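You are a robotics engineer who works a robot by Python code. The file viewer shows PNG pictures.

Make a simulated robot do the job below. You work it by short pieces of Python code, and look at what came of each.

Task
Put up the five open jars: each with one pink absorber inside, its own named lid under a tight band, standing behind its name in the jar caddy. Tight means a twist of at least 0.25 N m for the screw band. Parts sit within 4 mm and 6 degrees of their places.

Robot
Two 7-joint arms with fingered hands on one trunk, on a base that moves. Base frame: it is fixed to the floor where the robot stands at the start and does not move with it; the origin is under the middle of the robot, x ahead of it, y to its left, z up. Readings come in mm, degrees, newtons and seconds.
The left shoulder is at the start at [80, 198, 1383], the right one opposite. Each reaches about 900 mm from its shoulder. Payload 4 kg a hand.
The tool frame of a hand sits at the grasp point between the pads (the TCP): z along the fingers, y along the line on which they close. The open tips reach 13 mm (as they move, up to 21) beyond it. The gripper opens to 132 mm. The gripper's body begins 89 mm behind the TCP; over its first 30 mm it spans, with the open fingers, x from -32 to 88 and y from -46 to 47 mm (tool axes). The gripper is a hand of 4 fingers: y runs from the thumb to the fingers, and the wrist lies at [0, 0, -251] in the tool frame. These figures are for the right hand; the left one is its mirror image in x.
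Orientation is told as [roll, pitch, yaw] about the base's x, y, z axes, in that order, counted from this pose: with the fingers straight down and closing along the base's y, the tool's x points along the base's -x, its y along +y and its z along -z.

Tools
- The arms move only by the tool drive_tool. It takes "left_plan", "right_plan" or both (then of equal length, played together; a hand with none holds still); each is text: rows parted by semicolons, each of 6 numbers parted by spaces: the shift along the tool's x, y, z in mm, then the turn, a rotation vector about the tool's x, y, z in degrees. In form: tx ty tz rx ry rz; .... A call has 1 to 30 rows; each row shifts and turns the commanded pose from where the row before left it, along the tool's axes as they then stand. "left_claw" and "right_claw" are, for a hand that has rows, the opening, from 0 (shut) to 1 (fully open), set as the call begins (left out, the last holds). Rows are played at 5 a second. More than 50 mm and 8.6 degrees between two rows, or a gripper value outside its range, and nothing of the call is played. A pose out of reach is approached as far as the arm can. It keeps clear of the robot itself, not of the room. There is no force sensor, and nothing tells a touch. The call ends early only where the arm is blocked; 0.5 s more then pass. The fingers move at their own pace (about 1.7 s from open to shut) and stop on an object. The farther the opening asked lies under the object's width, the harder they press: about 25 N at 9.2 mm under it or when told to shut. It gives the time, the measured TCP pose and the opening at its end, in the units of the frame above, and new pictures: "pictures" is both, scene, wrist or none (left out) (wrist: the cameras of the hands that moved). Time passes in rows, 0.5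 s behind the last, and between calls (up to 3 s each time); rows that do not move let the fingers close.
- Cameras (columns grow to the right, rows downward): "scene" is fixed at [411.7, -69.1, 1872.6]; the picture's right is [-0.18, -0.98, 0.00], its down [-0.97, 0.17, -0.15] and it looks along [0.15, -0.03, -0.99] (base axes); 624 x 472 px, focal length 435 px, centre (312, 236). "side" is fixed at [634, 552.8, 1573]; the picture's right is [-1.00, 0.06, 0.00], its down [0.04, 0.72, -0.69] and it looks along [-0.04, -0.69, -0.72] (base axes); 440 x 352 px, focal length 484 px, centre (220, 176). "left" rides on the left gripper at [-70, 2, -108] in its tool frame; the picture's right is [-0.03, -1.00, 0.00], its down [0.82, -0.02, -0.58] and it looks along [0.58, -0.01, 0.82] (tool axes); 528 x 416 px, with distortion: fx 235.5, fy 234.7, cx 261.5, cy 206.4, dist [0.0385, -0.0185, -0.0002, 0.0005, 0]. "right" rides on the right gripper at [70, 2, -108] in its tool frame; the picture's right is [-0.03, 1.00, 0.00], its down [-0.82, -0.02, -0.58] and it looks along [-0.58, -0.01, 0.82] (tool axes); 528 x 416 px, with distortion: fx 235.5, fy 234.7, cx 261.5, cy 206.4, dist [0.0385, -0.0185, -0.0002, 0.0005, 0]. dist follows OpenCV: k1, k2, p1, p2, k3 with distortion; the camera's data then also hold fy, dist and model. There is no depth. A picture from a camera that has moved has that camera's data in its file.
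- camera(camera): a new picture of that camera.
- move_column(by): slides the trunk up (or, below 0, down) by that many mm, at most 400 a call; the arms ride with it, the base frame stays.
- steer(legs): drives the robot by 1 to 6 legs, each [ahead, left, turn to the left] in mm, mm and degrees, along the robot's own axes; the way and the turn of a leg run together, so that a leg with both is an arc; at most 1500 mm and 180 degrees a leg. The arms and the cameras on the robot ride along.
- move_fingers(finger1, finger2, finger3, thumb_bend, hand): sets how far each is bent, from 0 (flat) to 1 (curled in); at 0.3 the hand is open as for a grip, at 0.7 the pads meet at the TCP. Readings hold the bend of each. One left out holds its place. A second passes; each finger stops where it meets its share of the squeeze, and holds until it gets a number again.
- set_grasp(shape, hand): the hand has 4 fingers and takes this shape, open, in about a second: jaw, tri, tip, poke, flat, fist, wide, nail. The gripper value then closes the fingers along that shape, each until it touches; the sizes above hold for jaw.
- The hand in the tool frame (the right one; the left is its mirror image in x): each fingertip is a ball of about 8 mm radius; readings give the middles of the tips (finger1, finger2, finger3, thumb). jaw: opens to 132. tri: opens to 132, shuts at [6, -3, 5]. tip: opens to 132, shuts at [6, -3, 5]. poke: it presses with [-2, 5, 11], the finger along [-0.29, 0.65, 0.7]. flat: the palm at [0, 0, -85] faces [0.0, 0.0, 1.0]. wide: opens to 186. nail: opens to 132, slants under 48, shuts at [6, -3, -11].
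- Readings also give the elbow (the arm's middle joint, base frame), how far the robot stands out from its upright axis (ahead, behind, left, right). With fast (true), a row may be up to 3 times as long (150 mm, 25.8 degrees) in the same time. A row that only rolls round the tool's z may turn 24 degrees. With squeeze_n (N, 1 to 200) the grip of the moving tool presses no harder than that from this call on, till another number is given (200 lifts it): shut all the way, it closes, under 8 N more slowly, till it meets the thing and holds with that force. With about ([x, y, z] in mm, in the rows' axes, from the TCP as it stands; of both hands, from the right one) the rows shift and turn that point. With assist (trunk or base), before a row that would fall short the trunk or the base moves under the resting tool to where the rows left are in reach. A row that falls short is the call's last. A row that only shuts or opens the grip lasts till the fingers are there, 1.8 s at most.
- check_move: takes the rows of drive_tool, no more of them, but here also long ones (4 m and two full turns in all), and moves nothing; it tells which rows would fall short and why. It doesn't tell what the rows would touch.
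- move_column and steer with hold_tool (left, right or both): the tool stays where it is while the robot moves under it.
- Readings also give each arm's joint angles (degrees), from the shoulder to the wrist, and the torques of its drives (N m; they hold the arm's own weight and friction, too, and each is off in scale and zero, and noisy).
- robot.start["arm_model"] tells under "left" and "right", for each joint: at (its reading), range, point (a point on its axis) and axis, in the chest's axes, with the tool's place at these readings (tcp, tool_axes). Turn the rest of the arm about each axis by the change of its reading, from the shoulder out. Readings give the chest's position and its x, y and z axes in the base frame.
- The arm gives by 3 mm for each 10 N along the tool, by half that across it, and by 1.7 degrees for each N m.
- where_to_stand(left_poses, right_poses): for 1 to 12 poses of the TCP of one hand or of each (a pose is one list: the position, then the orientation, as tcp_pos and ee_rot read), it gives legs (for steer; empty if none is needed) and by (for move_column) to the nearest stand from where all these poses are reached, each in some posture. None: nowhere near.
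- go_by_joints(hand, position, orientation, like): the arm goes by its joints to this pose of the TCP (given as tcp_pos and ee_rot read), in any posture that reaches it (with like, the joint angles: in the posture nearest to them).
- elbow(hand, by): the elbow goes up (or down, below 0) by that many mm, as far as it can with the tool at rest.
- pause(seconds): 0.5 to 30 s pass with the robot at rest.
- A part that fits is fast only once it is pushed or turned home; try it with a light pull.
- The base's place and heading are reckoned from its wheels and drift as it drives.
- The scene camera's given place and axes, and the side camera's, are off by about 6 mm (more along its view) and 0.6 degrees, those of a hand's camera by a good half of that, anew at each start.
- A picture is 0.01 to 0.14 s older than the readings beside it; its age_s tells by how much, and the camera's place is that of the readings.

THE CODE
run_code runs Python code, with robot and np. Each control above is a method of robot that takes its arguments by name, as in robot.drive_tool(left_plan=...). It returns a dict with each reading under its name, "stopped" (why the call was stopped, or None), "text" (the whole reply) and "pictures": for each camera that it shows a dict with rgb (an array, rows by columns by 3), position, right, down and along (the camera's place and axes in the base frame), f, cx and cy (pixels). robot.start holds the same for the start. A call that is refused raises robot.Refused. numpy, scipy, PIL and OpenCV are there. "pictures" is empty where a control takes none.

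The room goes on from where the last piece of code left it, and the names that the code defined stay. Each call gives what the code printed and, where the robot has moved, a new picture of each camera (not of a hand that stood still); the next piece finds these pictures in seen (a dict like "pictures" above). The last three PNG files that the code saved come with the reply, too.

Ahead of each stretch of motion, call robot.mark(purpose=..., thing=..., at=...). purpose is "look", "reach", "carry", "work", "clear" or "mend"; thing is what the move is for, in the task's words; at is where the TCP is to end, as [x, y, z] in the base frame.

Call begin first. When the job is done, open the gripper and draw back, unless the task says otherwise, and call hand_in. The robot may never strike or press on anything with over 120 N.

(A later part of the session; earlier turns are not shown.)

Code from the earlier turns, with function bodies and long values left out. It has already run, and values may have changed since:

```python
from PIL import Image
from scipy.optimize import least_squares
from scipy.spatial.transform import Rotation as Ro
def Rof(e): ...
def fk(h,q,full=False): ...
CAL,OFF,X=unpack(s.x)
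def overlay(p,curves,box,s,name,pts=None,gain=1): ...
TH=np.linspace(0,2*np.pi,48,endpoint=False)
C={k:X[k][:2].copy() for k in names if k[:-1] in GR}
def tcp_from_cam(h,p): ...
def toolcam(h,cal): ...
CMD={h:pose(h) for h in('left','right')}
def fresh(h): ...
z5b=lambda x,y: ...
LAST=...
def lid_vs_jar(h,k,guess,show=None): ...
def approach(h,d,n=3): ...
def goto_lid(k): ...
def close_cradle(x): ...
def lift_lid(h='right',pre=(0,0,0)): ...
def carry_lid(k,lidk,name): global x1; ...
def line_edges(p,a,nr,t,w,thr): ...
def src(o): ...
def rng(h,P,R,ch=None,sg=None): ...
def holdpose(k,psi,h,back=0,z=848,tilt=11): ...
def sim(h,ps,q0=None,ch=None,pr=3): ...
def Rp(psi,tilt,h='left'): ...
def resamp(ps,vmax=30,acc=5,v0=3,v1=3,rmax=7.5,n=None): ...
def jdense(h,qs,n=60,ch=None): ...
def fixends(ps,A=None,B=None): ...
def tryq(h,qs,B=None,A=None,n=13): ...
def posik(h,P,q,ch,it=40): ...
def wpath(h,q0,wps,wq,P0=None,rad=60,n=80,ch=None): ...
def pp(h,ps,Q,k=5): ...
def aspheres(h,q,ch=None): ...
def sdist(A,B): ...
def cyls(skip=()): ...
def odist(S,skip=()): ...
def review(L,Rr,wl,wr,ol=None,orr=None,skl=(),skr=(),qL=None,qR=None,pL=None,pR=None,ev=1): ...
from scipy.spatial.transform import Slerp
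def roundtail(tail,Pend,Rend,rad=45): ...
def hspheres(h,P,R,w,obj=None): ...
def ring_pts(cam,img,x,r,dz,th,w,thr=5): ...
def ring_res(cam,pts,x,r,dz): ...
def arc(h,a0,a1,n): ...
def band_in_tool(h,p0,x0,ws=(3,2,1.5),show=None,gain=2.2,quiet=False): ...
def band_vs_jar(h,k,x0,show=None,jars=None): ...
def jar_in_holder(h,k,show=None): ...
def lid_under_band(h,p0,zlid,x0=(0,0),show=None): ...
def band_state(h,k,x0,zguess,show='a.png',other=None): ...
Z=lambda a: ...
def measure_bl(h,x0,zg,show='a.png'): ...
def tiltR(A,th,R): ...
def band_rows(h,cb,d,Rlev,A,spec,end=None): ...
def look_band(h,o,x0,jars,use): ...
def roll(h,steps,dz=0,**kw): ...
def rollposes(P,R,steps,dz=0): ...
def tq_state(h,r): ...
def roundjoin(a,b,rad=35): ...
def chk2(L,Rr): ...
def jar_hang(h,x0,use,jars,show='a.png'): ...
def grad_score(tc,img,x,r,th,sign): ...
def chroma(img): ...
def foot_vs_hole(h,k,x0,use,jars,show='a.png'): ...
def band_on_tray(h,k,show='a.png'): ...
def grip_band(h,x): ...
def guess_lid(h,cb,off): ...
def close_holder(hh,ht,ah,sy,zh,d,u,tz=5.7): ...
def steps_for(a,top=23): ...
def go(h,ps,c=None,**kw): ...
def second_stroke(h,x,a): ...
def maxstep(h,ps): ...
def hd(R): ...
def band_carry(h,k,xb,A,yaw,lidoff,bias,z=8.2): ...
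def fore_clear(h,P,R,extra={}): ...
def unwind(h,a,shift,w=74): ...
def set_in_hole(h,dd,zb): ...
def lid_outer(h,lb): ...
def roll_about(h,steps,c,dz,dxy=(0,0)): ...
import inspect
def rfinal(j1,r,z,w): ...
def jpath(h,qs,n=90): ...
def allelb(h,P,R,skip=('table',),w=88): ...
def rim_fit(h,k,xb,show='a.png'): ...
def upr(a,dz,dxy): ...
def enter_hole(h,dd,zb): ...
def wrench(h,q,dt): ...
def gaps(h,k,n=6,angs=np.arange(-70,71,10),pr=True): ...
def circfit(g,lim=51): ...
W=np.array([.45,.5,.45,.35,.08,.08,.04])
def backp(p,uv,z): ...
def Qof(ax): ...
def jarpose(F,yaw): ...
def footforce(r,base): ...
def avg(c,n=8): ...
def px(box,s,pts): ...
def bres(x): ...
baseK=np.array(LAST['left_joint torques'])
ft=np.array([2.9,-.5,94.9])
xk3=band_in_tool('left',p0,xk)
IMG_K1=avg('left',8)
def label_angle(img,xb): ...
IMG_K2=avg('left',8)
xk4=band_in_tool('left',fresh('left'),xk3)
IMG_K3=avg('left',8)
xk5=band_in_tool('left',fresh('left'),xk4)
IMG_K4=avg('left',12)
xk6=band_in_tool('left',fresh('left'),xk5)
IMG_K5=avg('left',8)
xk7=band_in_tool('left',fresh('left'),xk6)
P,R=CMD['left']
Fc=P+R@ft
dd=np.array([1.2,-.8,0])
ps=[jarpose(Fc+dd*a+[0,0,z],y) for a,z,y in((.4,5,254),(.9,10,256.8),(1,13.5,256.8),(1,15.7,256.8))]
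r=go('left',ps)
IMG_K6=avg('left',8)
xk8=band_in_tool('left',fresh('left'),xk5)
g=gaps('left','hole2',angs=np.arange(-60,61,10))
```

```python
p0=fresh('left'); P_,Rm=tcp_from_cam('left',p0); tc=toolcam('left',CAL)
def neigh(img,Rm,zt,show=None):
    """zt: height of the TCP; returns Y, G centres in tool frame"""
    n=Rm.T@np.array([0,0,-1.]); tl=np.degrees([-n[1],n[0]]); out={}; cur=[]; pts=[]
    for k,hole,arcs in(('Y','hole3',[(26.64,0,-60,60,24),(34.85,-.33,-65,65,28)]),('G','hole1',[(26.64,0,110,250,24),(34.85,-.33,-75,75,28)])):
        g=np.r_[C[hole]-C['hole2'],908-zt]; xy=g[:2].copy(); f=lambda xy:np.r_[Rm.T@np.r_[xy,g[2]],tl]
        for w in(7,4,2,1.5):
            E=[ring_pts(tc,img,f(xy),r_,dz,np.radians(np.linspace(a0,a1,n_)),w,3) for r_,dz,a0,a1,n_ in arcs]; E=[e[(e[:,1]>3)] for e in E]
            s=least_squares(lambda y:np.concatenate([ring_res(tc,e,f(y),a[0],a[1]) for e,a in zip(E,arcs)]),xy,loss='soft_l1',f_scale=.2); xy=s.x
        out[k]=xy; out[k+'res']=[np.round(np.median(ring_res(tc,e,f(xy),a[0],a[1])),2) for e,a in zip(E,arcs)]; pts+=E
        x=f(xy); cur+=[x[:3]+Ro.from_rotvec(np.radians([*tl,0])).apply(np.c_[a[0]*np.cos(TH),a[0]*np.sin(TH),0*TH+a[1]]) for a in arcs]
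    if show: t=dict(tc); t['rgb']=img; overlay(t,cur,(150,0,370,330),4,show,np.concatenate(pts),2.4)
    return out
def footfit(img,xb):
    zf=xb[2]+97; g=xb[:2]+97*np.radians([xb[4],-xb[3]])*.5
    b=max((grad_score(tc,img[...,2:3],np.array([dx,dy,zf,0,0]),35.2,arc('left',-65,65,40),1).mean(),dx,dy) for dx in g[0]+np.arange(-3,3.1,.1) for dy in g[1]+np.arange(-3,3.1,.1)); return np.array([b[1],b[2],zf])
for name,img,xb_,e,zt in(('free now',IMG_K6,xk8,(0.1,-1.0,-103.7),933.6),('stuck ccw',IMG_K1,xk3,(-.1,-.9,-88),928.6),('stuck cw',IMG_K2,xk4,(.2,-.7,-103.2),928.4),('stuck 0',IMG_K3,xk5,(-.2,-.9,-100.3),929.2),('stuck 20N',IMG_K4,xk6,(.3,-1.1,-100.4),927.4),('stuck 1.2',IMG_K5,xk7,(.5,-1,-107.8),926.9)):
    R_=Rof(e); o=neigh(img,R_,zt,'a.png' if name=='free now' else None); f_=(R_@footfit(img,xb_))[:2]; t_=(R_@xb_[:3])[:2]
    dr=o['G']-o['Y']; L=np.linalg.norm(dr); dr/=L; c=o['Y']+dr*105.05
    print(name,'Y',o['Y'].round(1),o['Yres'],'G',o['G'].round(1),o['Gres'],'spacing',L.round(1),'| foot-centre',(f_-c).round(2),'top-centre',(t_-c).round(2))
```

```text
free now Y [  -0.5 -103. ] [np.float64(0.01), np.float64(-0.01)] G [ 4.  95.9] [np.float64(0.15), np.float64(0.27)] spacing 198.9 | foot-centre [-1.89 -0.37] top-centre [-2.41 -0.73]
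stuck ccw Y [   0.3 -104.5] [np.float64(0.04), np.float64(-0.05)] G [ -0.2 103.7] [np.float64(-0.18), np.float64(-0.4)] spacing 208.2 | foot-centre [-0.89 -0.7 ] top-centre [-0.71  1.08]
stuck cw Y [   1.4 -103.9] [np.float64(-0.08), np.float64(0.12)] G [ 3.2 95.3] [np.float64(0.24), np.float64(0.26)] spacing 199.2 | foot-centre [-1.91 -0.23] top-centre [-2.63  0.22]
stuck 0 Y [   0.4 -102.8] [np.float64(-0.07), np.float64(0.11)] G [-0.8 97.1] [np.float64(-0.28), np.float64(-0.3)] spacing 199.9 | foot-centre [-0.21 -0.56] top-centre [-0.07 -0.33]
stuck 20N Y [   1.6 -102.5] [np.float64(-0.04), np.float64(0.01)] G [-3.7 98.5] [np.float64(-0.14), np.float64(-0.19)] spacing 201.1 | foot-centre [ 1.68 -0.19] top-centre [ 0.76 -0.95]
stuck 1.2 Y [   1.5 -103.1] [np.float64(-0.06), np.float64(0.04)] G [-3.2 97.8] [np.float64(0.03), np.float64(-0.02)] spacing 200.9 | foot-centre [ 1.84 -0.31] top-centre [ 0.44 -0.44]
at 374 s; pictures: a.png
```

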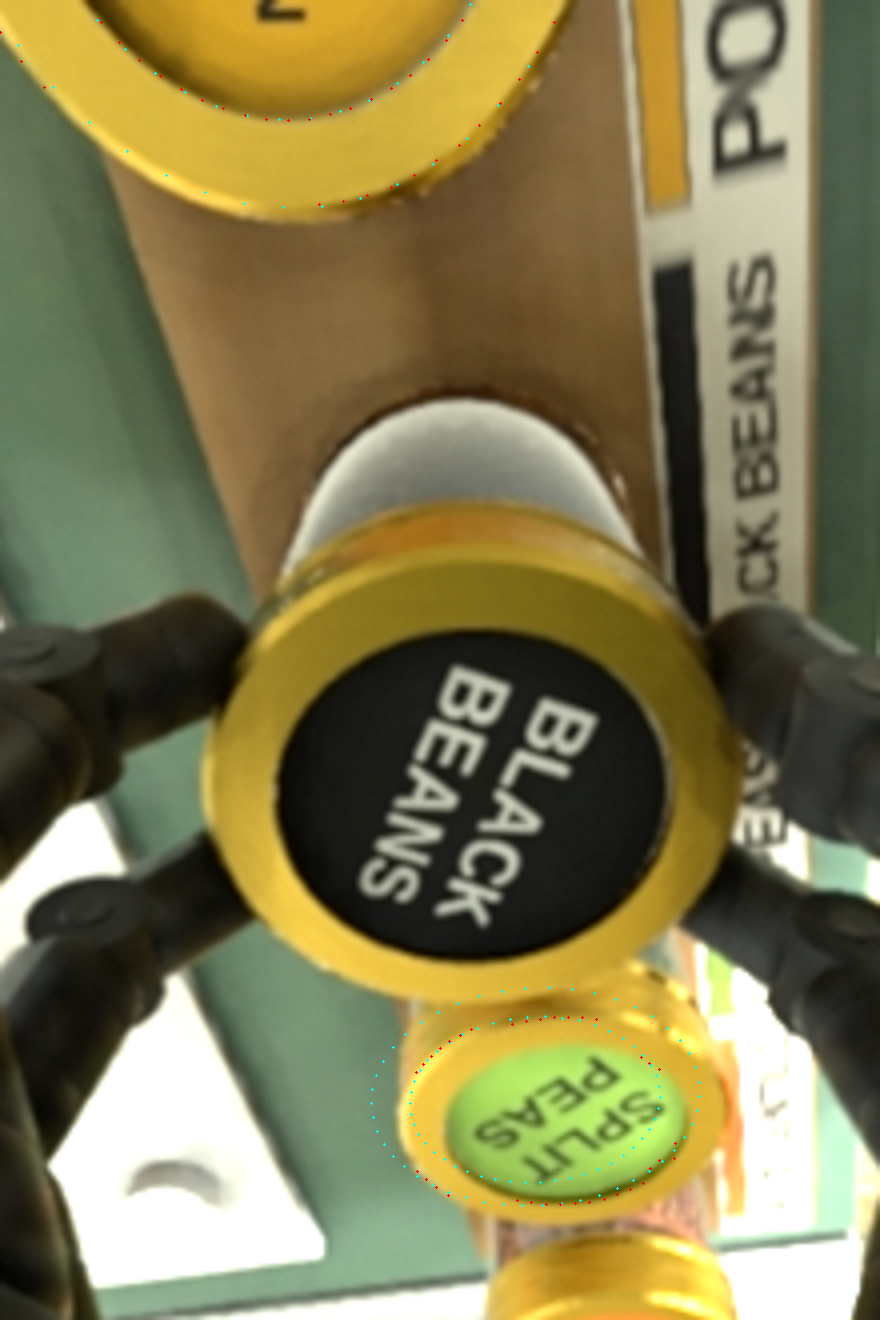

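```python
src=inspect.getsource(neigh).replace("for w in(7,4,2,1.5):","for w in((4,2,1.5) if k=='Y' else (2.5,1.5,1.2)):").replace("xy=g[:2].copy();","xy=g[:2]+(out['Y']+[0,105] if k=='G' else [0,1.5]);")
exec(src)
for name,img,xb_,e,zt in(('free now',IMG_K6,xk8,(0.1,-1.0,-103.7),933.6),('stuck ccw',IMG_K1,xk3,(-.1,-.9,-88),928.6),('stuck cw',IMG_K2,xk4,(.2,-.7,-103.2),928.4),('stuck 0',IMG_K3,xk5,(-.2,-.9,-100.3),929.2),('stuck 20N',IMG_K4,xk6,(.3,-1.1,-100.4),927.4),('stuck 1.2',IMG_K5,xk7,(.5,-1,-107.8),926.9)):
    R_=Rof(e); o=neigh(img,R_,zt,'a.png' if name=='free now' else None); f_=(R_@footfit(img,xb_))[:2]; t_=(R_@xb_[:3])[:2]
    dr=o['G']-o['Y']; L=np.linalg.norm(dr); dr/=L; c=o['Y']+dr*105.05
    print(name,'Y',o['Y'].round(1),o['Yres'],'G',o['G'].round(1),o['Gres'],'spacing',L.round(1),'| foot-centre',(f_-c).round(2),'top-centre',(t_-c).round(2))
```

```text
free now Y [  -0.5 -103. ] [np.float64(0.0), np.float64(-0.01)] G [ -1.1 104.9] [np.float64(-0.2), np.float64(-0.31)] spacing 207.8 | foot-centre [ 0.79 -0.39] top-centre [ 0.27 -0.76]
stuck ccw Y [   0.3 -104.5] [np.float64(0.04), np.float64(-0.05)] G [ -0.2 103.7] [np.float64(-0.2), np.float64(-0.41)] spacing 208.2 | foot-centre [-0.9 -0.7] top-centre [-0.72  1.08]
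stuck cw Y [   1.4 -103.9] [np.float64(-0.08), np.float64(0.12)] G [  0.3 103.9] [np.float64(-0.2), np.float64(-0.29)] spacing 207.8 | foot-centre [-0.41 -0.23] top-centre [-1.12  0.21]
stuck 0 Y [ 1.000e-01 -1.029e+02] [np.float64(0.06), np.float64(-0.04)] G [  0.  105.6] [np.float64(-0.17), np.float64(-0.22)] spacing 208.5 | foot-centre [-0.5  -0.49] top-centre [-0.36 -0.27]
stuck 20N Y [   1.4 -102.6] [np.float64(0.08), np.float64(-0.07)] G [  0.3 106.1] [np.float64(-0.04), np.float64(-0.17)] spacing 208.7 | foot-centre [-0.34 -0.17] top-centre [-1.26 -0.93]
stuck 1.2 Y [   1.3 -103.1] [np.float64(0.04), np.float64(-0.02)] G [  1.1 105.6] [np.float64(-0.06), np.float64(-0.14)] spacing 208.7 | foot-centre [-0.31 -0.3 ] top-centre [-1.72 -0.43]
at 374 s; pictures: a.png
```

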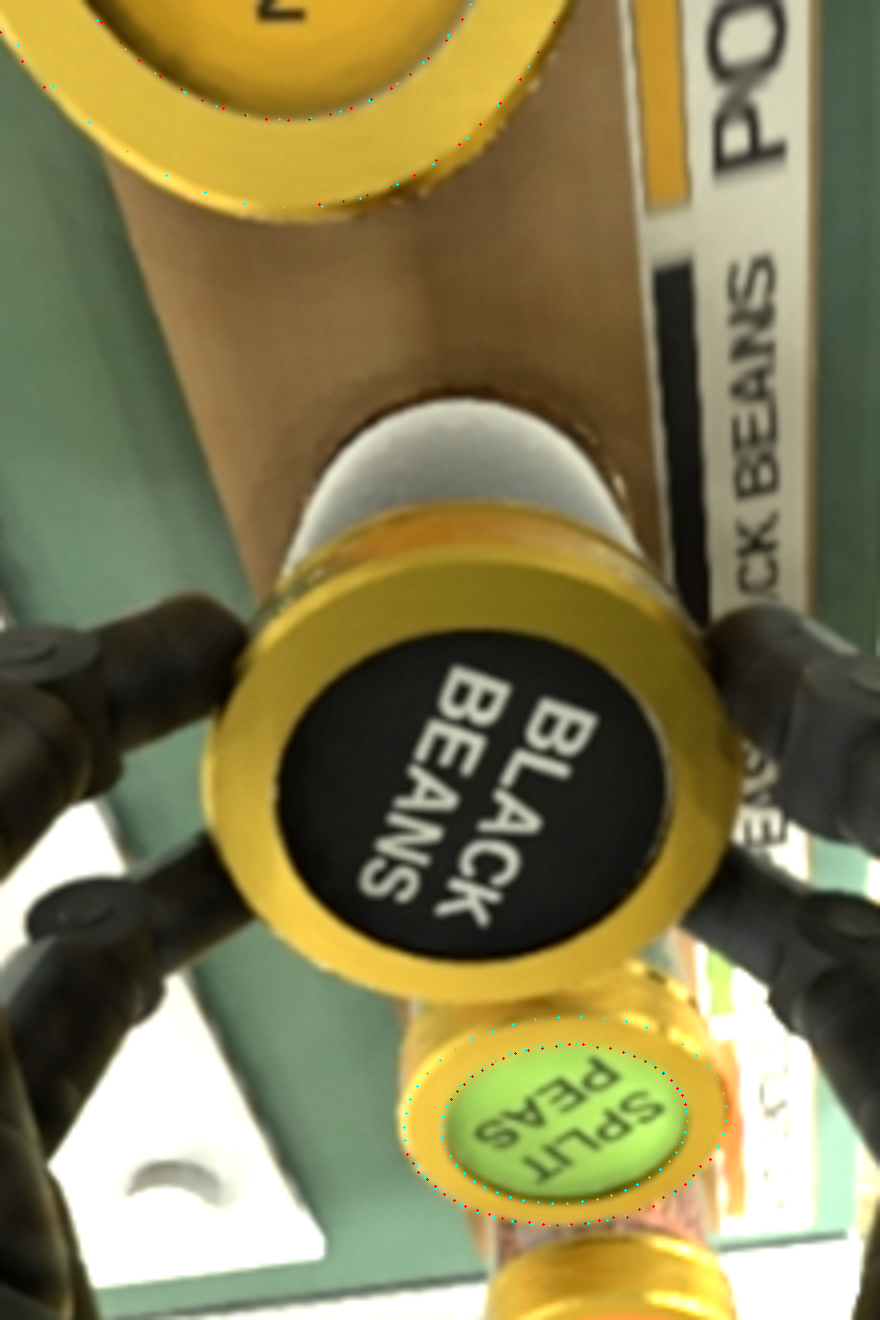

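```python
ft=footfit(IMG_K6,xk8); ax=ft-xk8[:3]; ax/=np.linalg.norm(ax); print(ft,np.degrees(ax[:2])); ax=ax*[.8,1,1]; ax/=np.linalg.norm(ax); Qj=Qof(ax)
P,R=CMD['left']; Fc=P+R@ft; dd=np.array([-.6,.4,0]); P1,R1=jarpose(Fc+dd,275); sl=Slerp([0,1],Ro.from_matrix([R,R1]))
ps=[(Fc+dd*a+[0,0,z]-sl(a).as_matrix()@ft,sl(a).as_matrix()) for a,z in((.25,.8),(.68,.8),(1,0))]
robot.mark(purpose='mend',thing='black beans jar, turned over its caddy hole',at=ps[-1][0].round().tolist())
r=go('left',ps); F=footforce(r,baseK); tq_state('left',r)
```

```text
[ 3.2849039  -0.59171615 94.09622082] [1.28044043 0.14849408]
t 375.4 stopped None chest [195.9, -158.6, 1310.6]
  left [463.3, -144.7, 934.4] [-0.3, -1.5, -84.8] err [-1.4, 0.7, 0.9] [-0.49, 0.11, 0.2] w 57.9 
    q [-43.0, -60.6, 88.8, 85.0, 60.6, -146.9, 108.1] tq [0.11, 4.03, 9.96, 8.23, 0.05, -0.15, -0.29] 
    tips [[-17.6, 36.1, 5.1], [17.8, 36.0, 4.1], [17.9, -38.5, 4.8], [-18.7, -36.7, 4.9]]
force on foot [ 0.1 -0.1 -0.1] res [-0.2 -0.4  0.3 -0.1 -0.   0.  -1. ]
  j7 108.1 tq7 -0.29 lag 0.2 z 934.4 w 57.9 tips x [-17.6, 17.8, 17.9, -18.7] | holder [-0.01, 7.0, 11.13, 8.54, 0.69, 0.28, 0.07] (38, 8)
at 375 s; pictures: scene, left, side
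```

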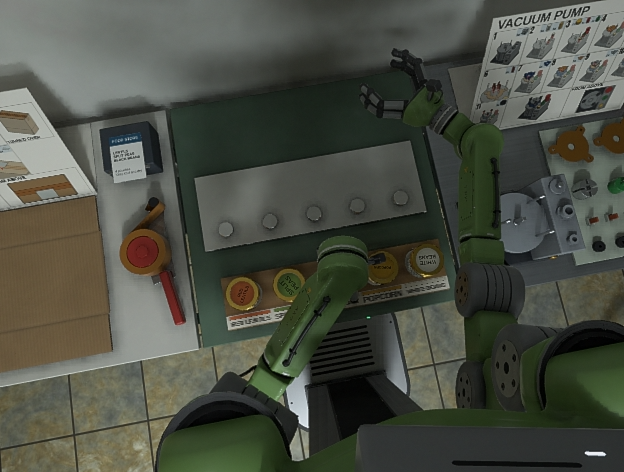

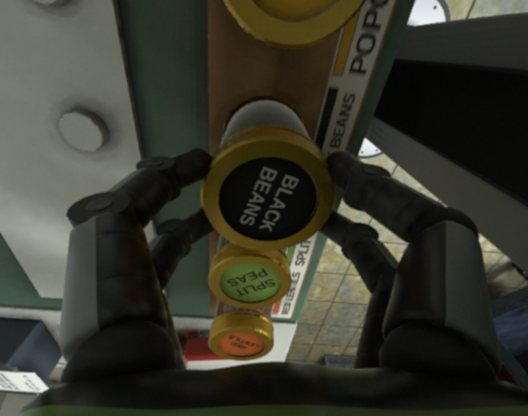

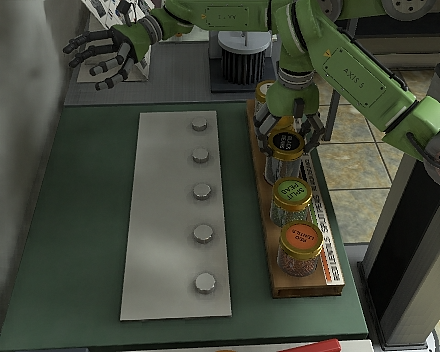

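```python
def vs_neigh(xb0):
    img=avg('left',10); p0=fresh('left'); P_,R_=tcp_from_cam('left',p0); xb_=band_in_tool('left',p0,xb0); o=neigh(img,R_,P_[2]+1,'a.png'); f=footfit(img,xb_)
    dr=o['G']-o['Y']; L=np.linalg.norm(dr); c=o['Y']+dr/L*105.05
    print('label',label_angle(img,xb_),'spacing',L.round(1),'foot',f.round(1),'foot-centre',((R_@f)[:2]-c).round(2),'top-centre',((R_@xb_[:3])[:2]-c).round(2)); return xb_,f,(R_@f)[:2]-c
xk9,ft,dK=vs_neigh(xk8)
```

```text
left band [ 1.4  -0.77 -2.33 -0.51  1.09] res 0.174 [30, 24, 16]
label 110.0 spacing 209.1 foot [ 3.4 -0.4 94.7] foot-centre [-1.41  0.27] top-centre [-1.29  0.85]
at 375 s; pictures: a.png
```

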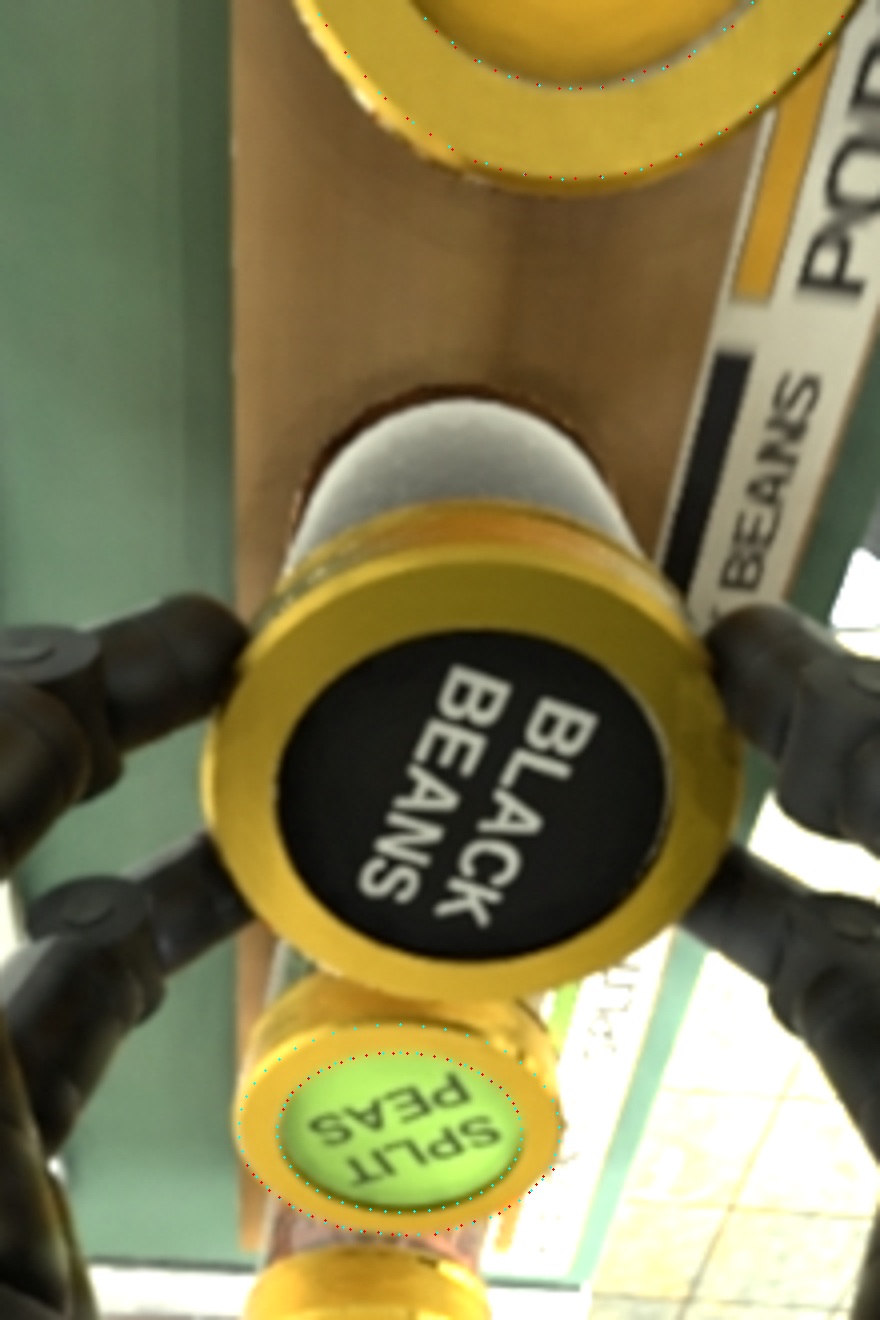

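```python
P,R=CMD['left']; dd=np.array([1.15,-.6,0]); e0=.3
robot.mark(purpose='carry',thing='black beans jar to its place in the jar caddy',at=[464,-146,905])
r=go('left',[(P+dd*a+[0,0,-z],R) for a,z in((1,.5),(1,3),(1,6.3),(1,9.4))]); F=footforce(r,baseK); e=r['left_tcp_pos'][2]-CMD['left'][0][2]-e0
zb=r['left_tcp_pos'][2]-xk9[2]-99; print('extra',e,'bottom',zb)
if F[2]<3 and zb<829.3:
    P,R=CMD['left']; dz=zb-809+1.2; dl=np.r_[np.clip(F[:2]*.4,-.8,.8),0]
    r=go('left',[(P+dl*min(1,3*f)+[0,0,-dz*f],R) for f in(.2,.48,.73,.9,1)]); F=footforce(r,baseK)
```

```text
t 376.4 stopped None chest [192.6, -158.0, 1311.0]
  left [465.3, -146.4, 930.0] [0.0, -1.4, -84.9] err [-0.5, -0.4, 5.9] [-0.36, -0.18, 0.1] w 58.0 
    q [-42.8, -59.3, 87.8, 84.4, 59.8, -146.1, 107.1] tq [0.26, 2.46, 5.8, 4.34, -0.23, 0.24, -0.36] 
    tips [[-17.6, 36.1, 5.1], [18.2, 36.7, 5.1], [17.9, -38.5, 4.8], [-18.7, -36.7, 4.9]]
force on foot [-3.7  2.3 15.2] res [-0.4  0.4  1.2 -1.5  0.2 -0.2 -2.3]
extra 5.562761790113382 bottom 833.3256683926027
at 376 s; pictures: scene, left, side
```

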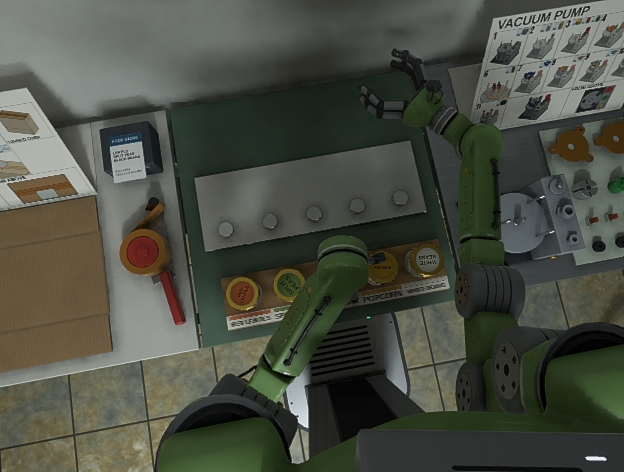

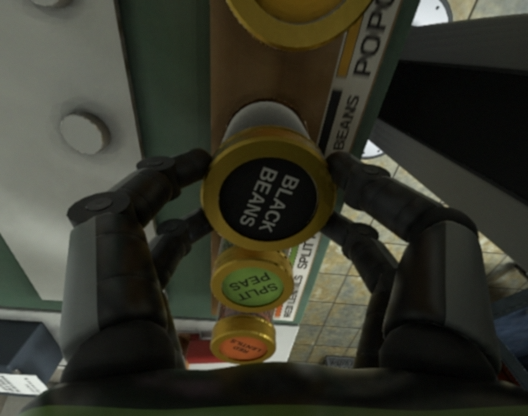

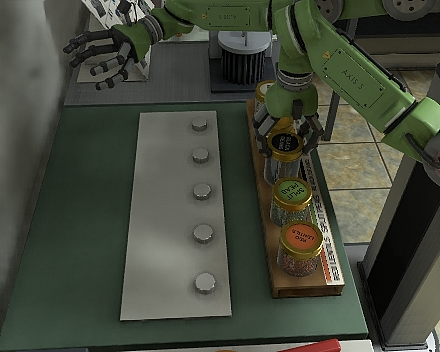

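```python
xk10,ft2,dK=vs_neigh(xk9); IMG_K7=avg('left',12)
g=gaps('left','hole2',angs=np.arange(-60,61,10))
q=LAST['left_joint angles']; p,r_,pts,axs=fk('left',np.array(q,float),True); dt=np.array(LAST['left_joint torques'])-baseK
for a in list(range(0,360,45))+[None]:
    X=p+r_@np.array([3,0,95.])+(35.5*np.array([np.cos(np.radians(a)),np.sin(np.radians(a)),0]) if a is not None else 0); Jm=np.cross(axs,(X-pts)/1000)
    F=np.linalg.lstsq(Jm/W[:,None],-dt/W,rcond=None)[0]; Mt=np.cross((X-p)/1000,F); print(a,round(float(np.sum(((Jm@F+dt)/W)**2)),1),F.round(1),'moment at grip (tool)',(r_.T@Mt).round(2))
def crop(img): return np.array(Image.fromarray((np.clip(img/110,0,1)**.6*255).astype(np.uint8)).crop((210,92,320,147)).resize((1320,660),Image.LANCZOS))
Image.fromarray(np.vstack([crop(IMG_K7),crop(IMG_K1)])).save('b.png')
```

```text
left band [ 1.23 -0.8  -3.13 -0.25  1.29] res 0.169 [29, 24, 16]
label 110.0 spacing 208.6 foot [ 4.1 -1.  93.9] foot-centre [ 0.21 -0.02] top-centre [ 0.65 -0.09]
ang [-60 -50 -40 -30 -20 -10   0  10  20  30  40  50  60] 
jar [35.1 34.6 34.2 33.9 33.4 33.1 32.9 32.6 32.6 32.5 32.5 32.6 33.2] 
rim [36.2 36.2 35.5 34.8 34.7 35.1 34.9 33.  32.1 32.7 34.  33.4 32.6] 
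gap [ 1.   1.5  1.3  0.9  1.3  1.9  1.9  0.3 -0.5  0.2  1.5  0.8 -0.6]
0 3.4 [-5.5  2.5 15.5] moment at grip (tool) [-0.05  0.25 -0.09]
45 6.4 [-4.8  1.3 15.2] moment at grip (tool) [ 0.03  0.52 -0.16]
90 6.5 [-3.8  0.9 15.4] moment at grip (tool) [ 0.3   0.67 -0.15]
135 7.8 [-2.9  1.4 15.5] moment at grip (tool) [ 0.61  0.59 -0.06]
180 22.0 [-1.5  1.8 14.2] moment at grip (tool) [0.63 0.24 0.05]
225 30.1 [-1.1  2.3 13.3] moment at grip (tool) [ 0.45 -0.06  0.08]
270 26.7 [-2.2  2.9 13.5] moment at grip (tool) [ 0.23 -0.17  0.07]
315 13.7 [-4.2  3.2 14.7] moment at grip (tool) [ 0.04 -0.05  0.02]
None 10.1 [-3.6  2.3 15.1] moment at grip (tool) [ 0.33  0.26 -0.01]
at 376 s; pictures: a.png, b.png
```

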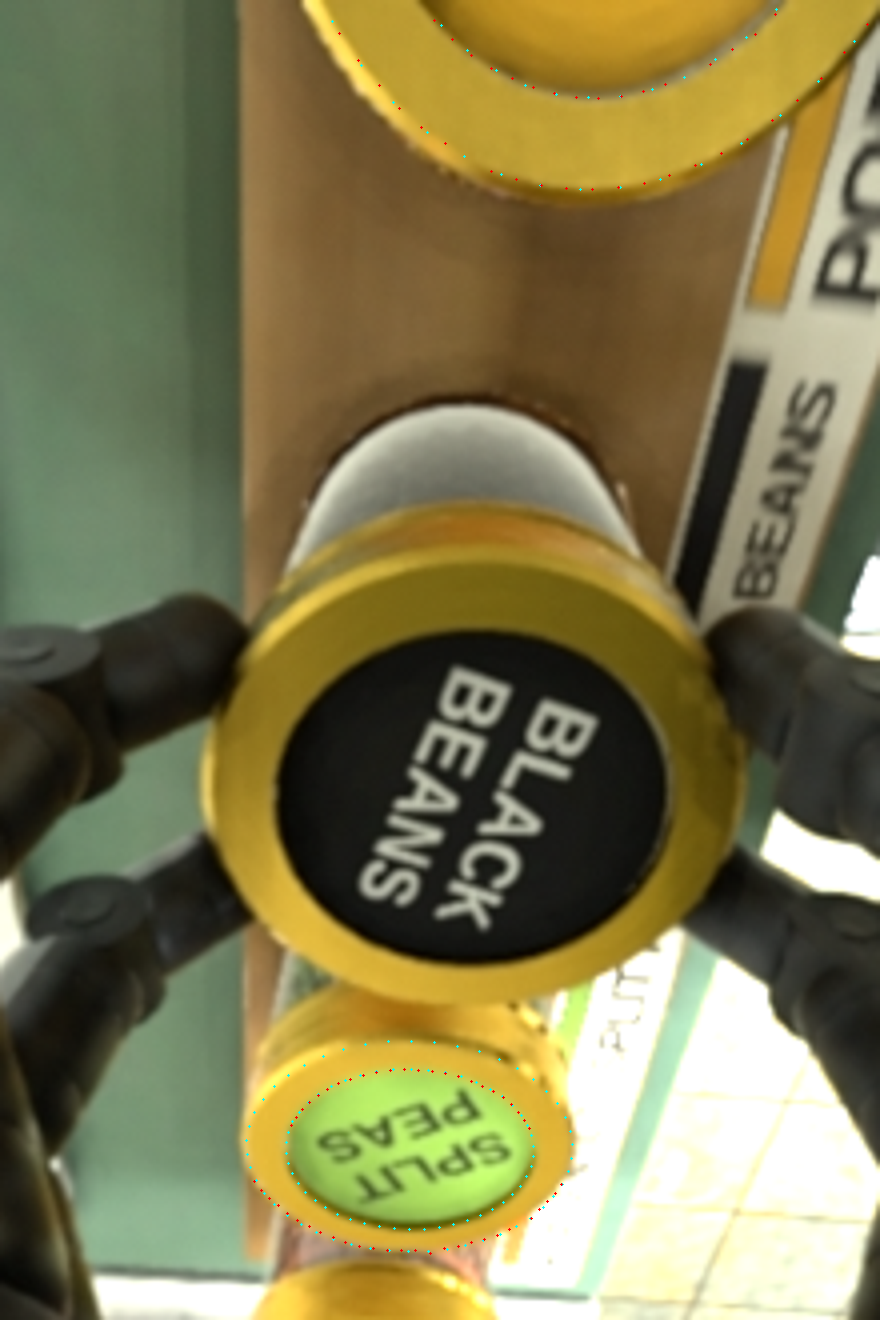

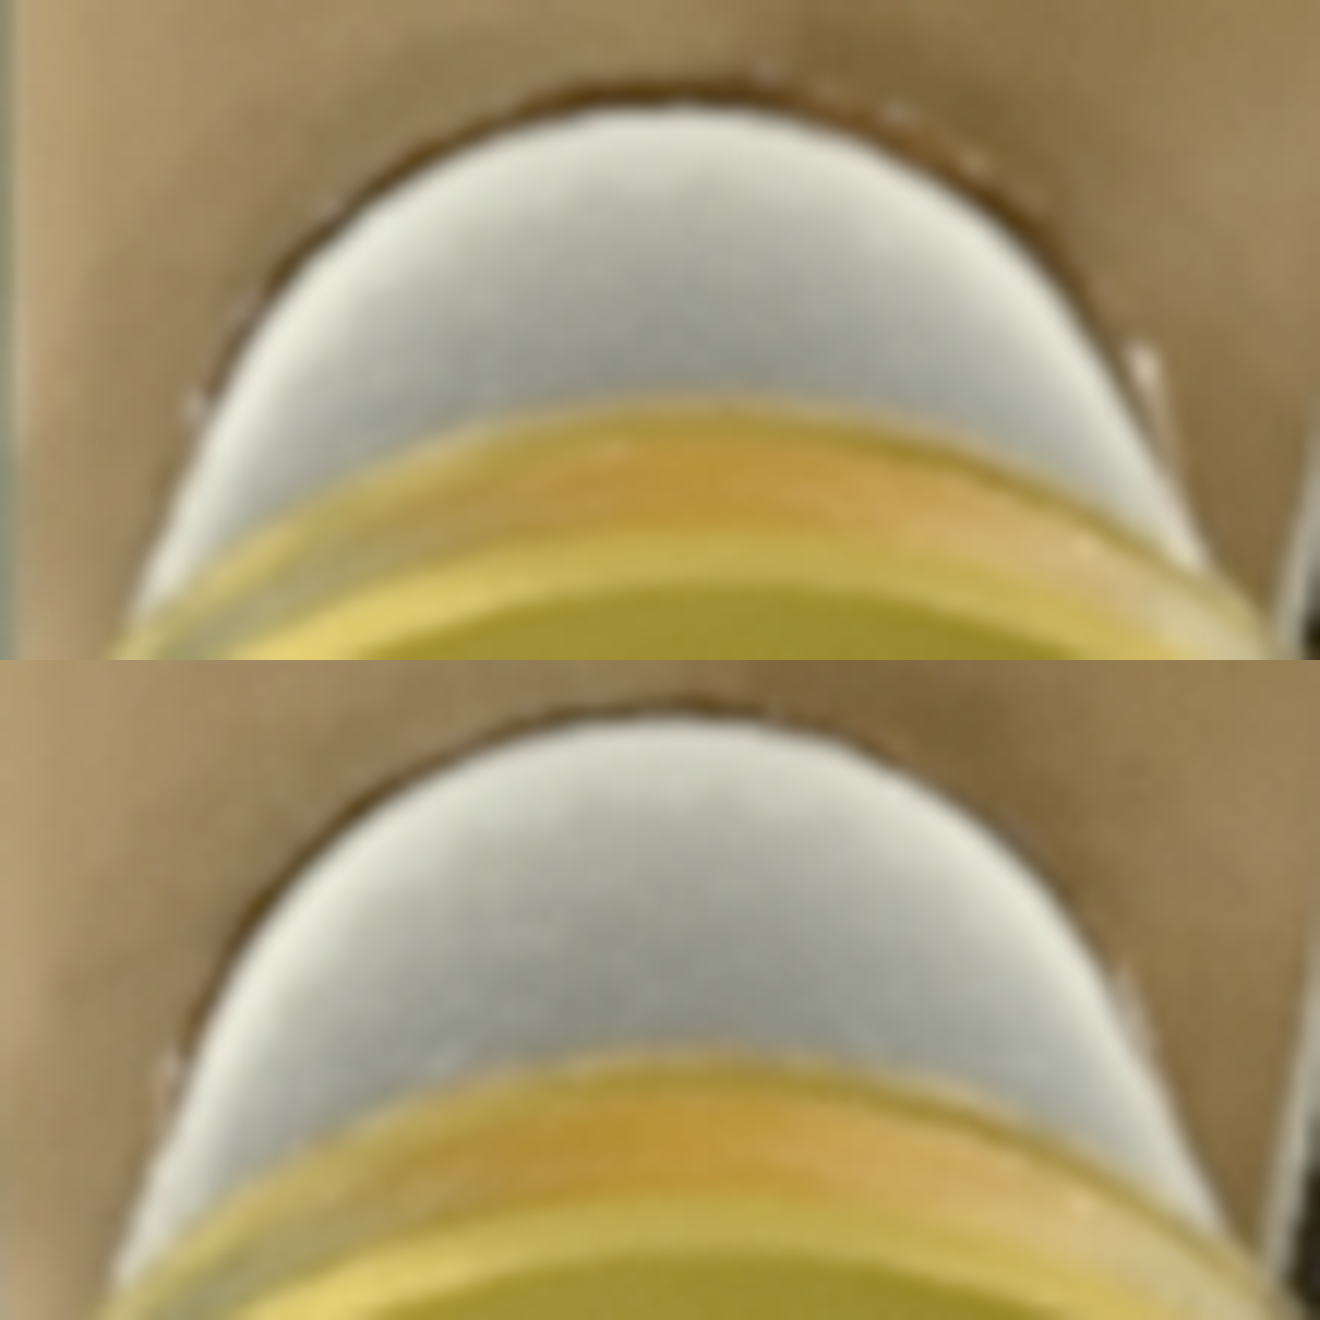

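```python
ft=np.array([3.5,-.6,94.4]); P,R=CMD['left']; Fc=P+R@ft; dd=np.array([-.5,-.2,0])
ps=[jarpose(Fc+dd*a+[0,0,z],y) for a,z,y in((.3,5.5,275),(.7,8.8,278),(1,9,284),(1,8.6,288))]
robot.mark(purpose='mend',thing='black beans jar, turned over its caddy hole',at=ps[-1][0].round().tolist())
r=go('left',ps); F=footforce(r,baseK); tq_state('left',r)
```

```text
t 377.6 stopped None chest [193.4, -159.7, 1316.1]
  left [464.9, -146.9, 932.4] [-0.2, -1.2, -72.1] err [-0.8, -1.0, -0.3] [-0.18, -0.01, -0.1] w 58.0 
    q [-43.4, -62.0, 90.3, 83.0, 56.8, -142.8, 117.8] tq [0.08, 4.05, 10.49, 7.86, 0.12, -0.21, -0.25] 
    tips [[-17.6, 36.1, 5.1], [18.2, 36.7, 5.1], [17.9, -38.5, 4.8], [-18.7, -36.7, 4.9]]
force on foot [ 0.7 -0.4 -0.9] res [-0.2 -0.1  1.3 -1.3 -0.  -0.  -0.1]
  j7 117.8 tq7 -0.25 lag -0.1 z 932.4 w 58.0 tips x [-17.6, 18.2, 17.9, -18.7] | holder [-0.17, 7.2, 11.05, 8.39, 0.71, 0.25, 0.05] (38, 8)
at 378 s; pictures: scene, left, side
```

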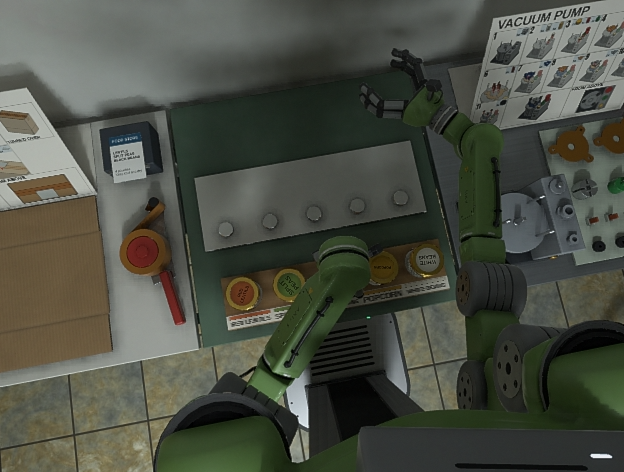

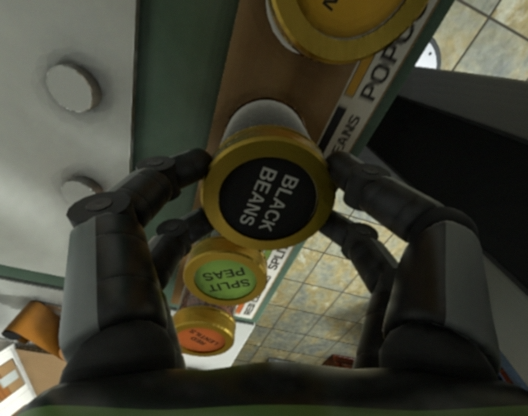

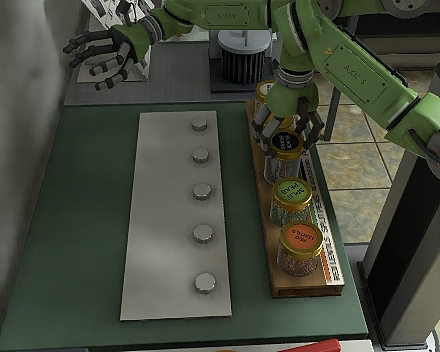

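```python
xk11,ft,dK=vs_neigh(xk9)
```

```text
left band [ 1.52 -0.66 -2.   -0.17  1.02] res 0.16 [30, 24, 15]
label 110.0 spacing 209.0 foot [ 3.1 -0.5 95. ] foot-centre [-0.04 -0.88] top-centre [ 0.1  -0.06]
at 378 s; pictures: a.png
```

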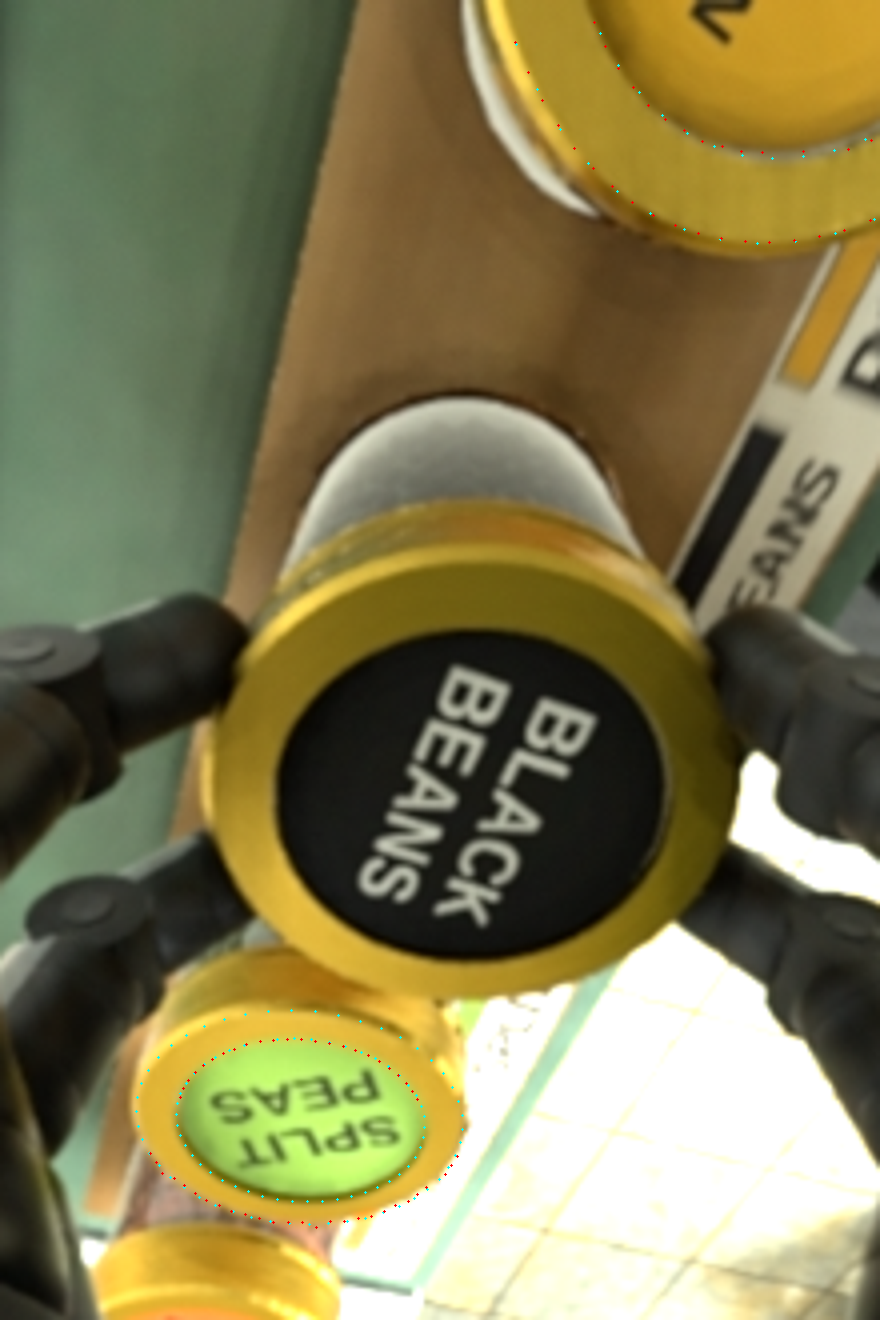

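```python
import inspect
from PIL import Image
for c in ['left','scene','side']:
    im=avg(c,8); Image.fromarray(im.astype(np.uint8)).resize((im.shape[1]*2,im.shape[0]*2),Image.LANCZOS).save(f'now_{c}.png')
print(baseK)
```

```text
[ 0.19  4.27  9.84  8.28  0.07 -0.12 -0.25]
at 378 s; pictures: now_left.png, now_scene.png, now_side.png
```

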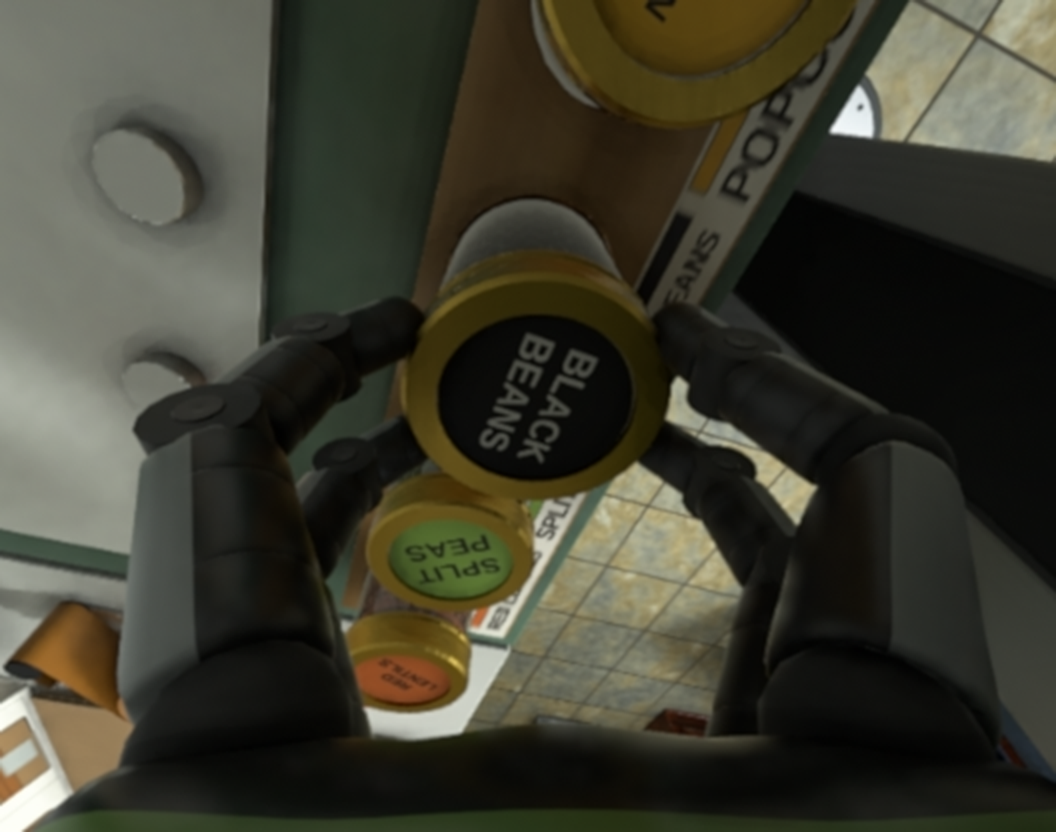

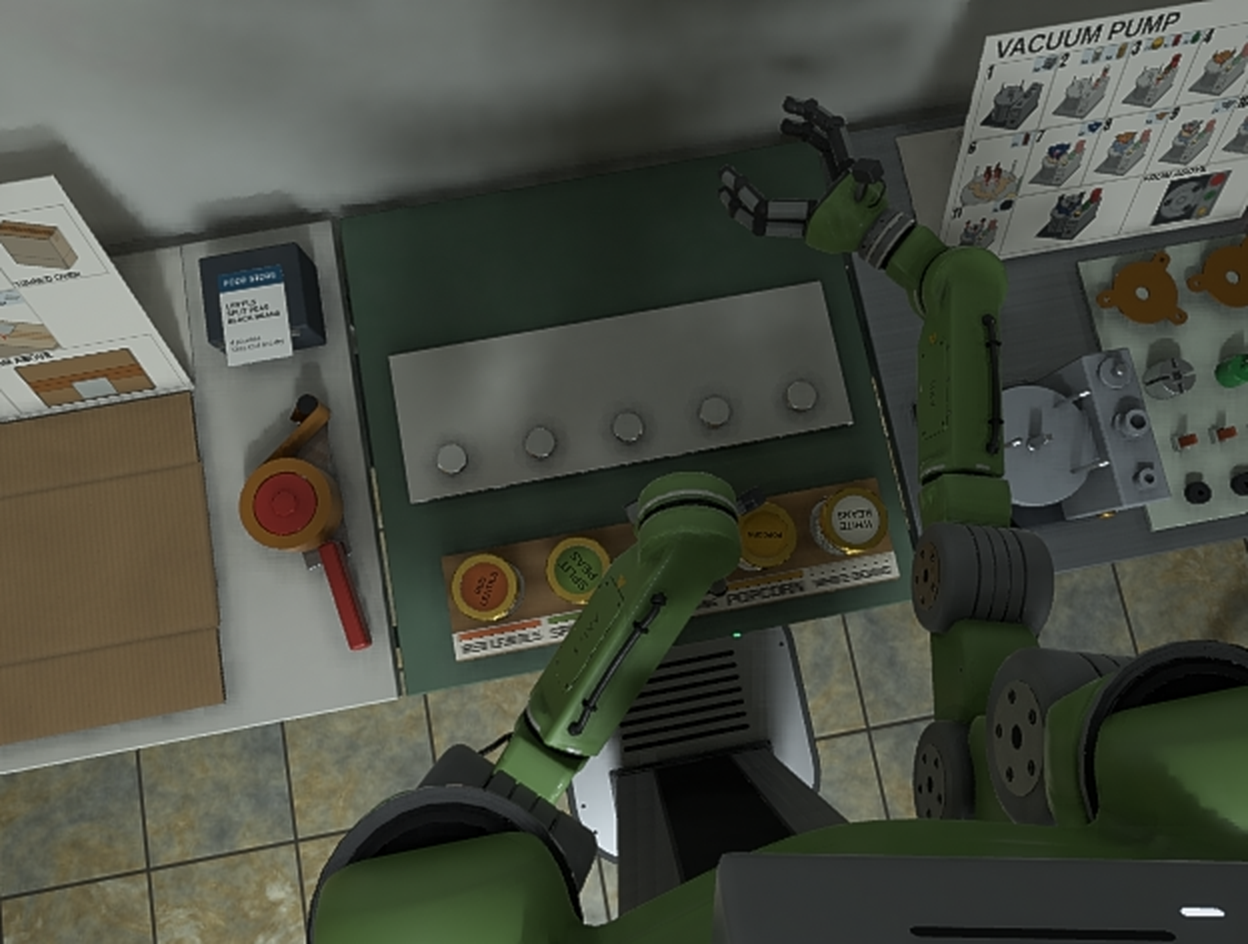

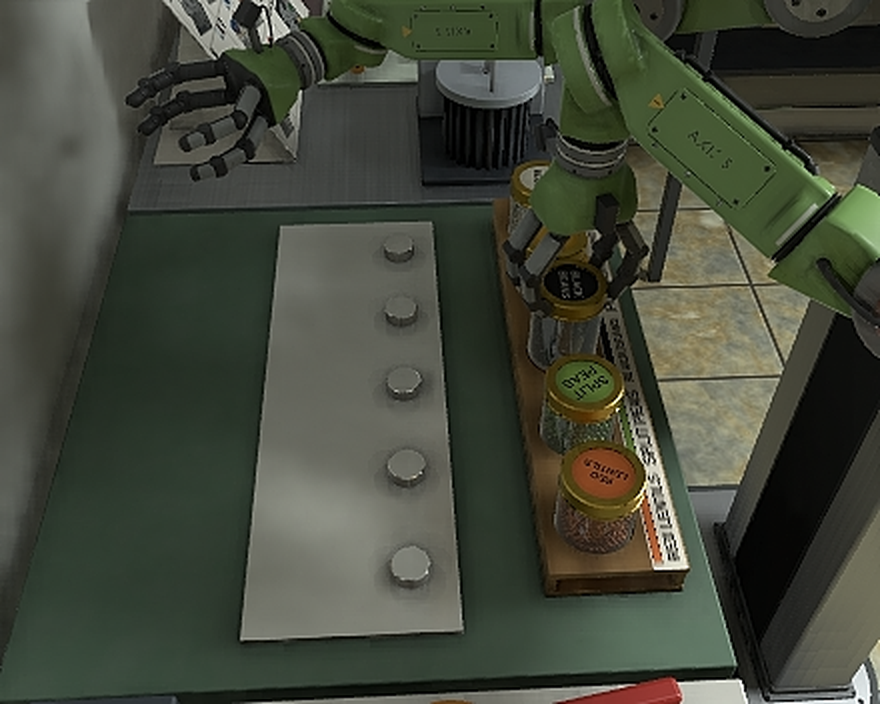

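```python
P_,R_=CMD['left']; Fc=P_+R_@ft; print(Fc)
F1=Fc+np.array([-0.3,0.5,-3.0])
robot.mark(purpose="carry",thing="black beans jar into its place in the jar caddy",at=[465,-147,905])
ps=[jarpose(Fc+np.array([-0.3,0.5,-1.0]),288),jarpose(F1,288)]
print(ps[0][0]-P_, np.degrees(Ro.from_matrix(ps[0][1]@R_.T).as_rotvec()))
r=go('left',ps)
footforce(r,baseK); tq_state('left',r)
```

```text
[ 464.55118173 -144.84938076  837.69876154]
[-0.3  0.5 -1. ] [0. 0. 0.]
t 378.5 stopped None chest [194.1, -158.3, 1312.0]
  left [463.7, -147.1, 930.8] [-0.2, -1.3, -71.7] err [-1.7, -1.7, 1.1] [-0.28, -0.04, 0.3] w 58.0 
    q [-43.3, -60.2, 88.2, 84.5, 58.6, -145.1, 119.8] tq [-0.05, 3.18, 9.81, 6.9, 0.14, -0.17, -0.2] 
    tips [[-17.6, 36.1, 5.1], [18.2, 36.7, 5.1], [17.9, -38.5, 4.8], [-18.7, -36.7, 4.9]]
force on foot [ 0.7 -0.3  1.7] res [-0.4 -0.6  2.1 -1.9 -0.2  0.1  1.2]
  j7 119.8 tq7 -0.2 lag 0.3 z 930.8 w 58.0 tips x [-17.6, 18.2, 17.9, -18.7] | holder [0.05, 7.45, 11.06, 8.38, 0.75, 0.17, 0.04] (38, 8)
at 378 s; pictures: scene, side
```

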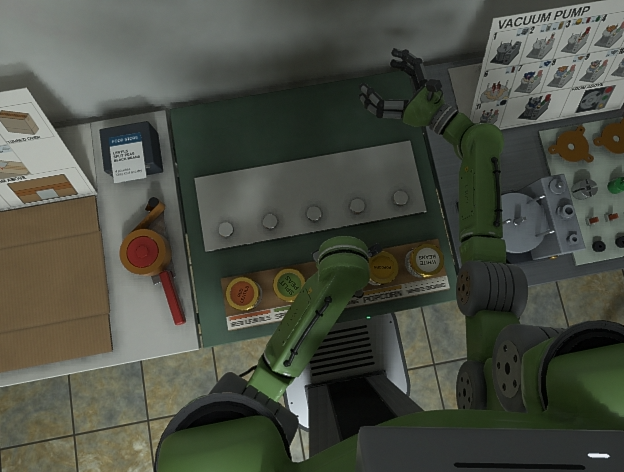

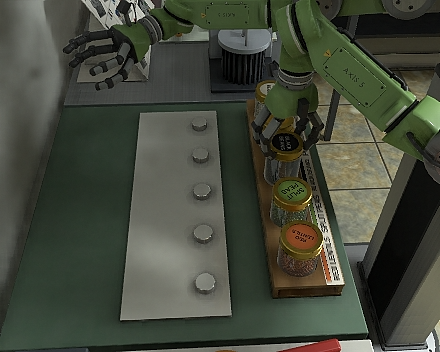

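```python
xk12,f12,d12=vs_neigh(xk11); print(xk12)
p0=fresh('left'); Pn,Rn_=tcp_from_cam('left',p0); print(Pn,CMD['left'][0])
im=avg('left',8); Image.fromarray(np.clip(im[60:200,190:340]*2,0,255).astype(np.uint8)).resize((900,840),Image.LANCZOS).save('b.png')
```

```text
left band [ 1.43 -0.66 -2.35 -0.3   1.01] res 0.161 [30, 24, 15]
label 110.0 spacing 209.4 foot [ 3.4 -0.6 94.7] foot-centre [ 0.35 -0.15] top-centre [0.45 0.24]
[ 1.42516734 -0.66172979 -2.34974854 -0.30068156  1.00753054]
[ 464.89193971 -147.54542003  930.59502549] [ 465.40685271 -145.4320035   929.73723821]
at 378 s; pictures: a.png, b.png
```

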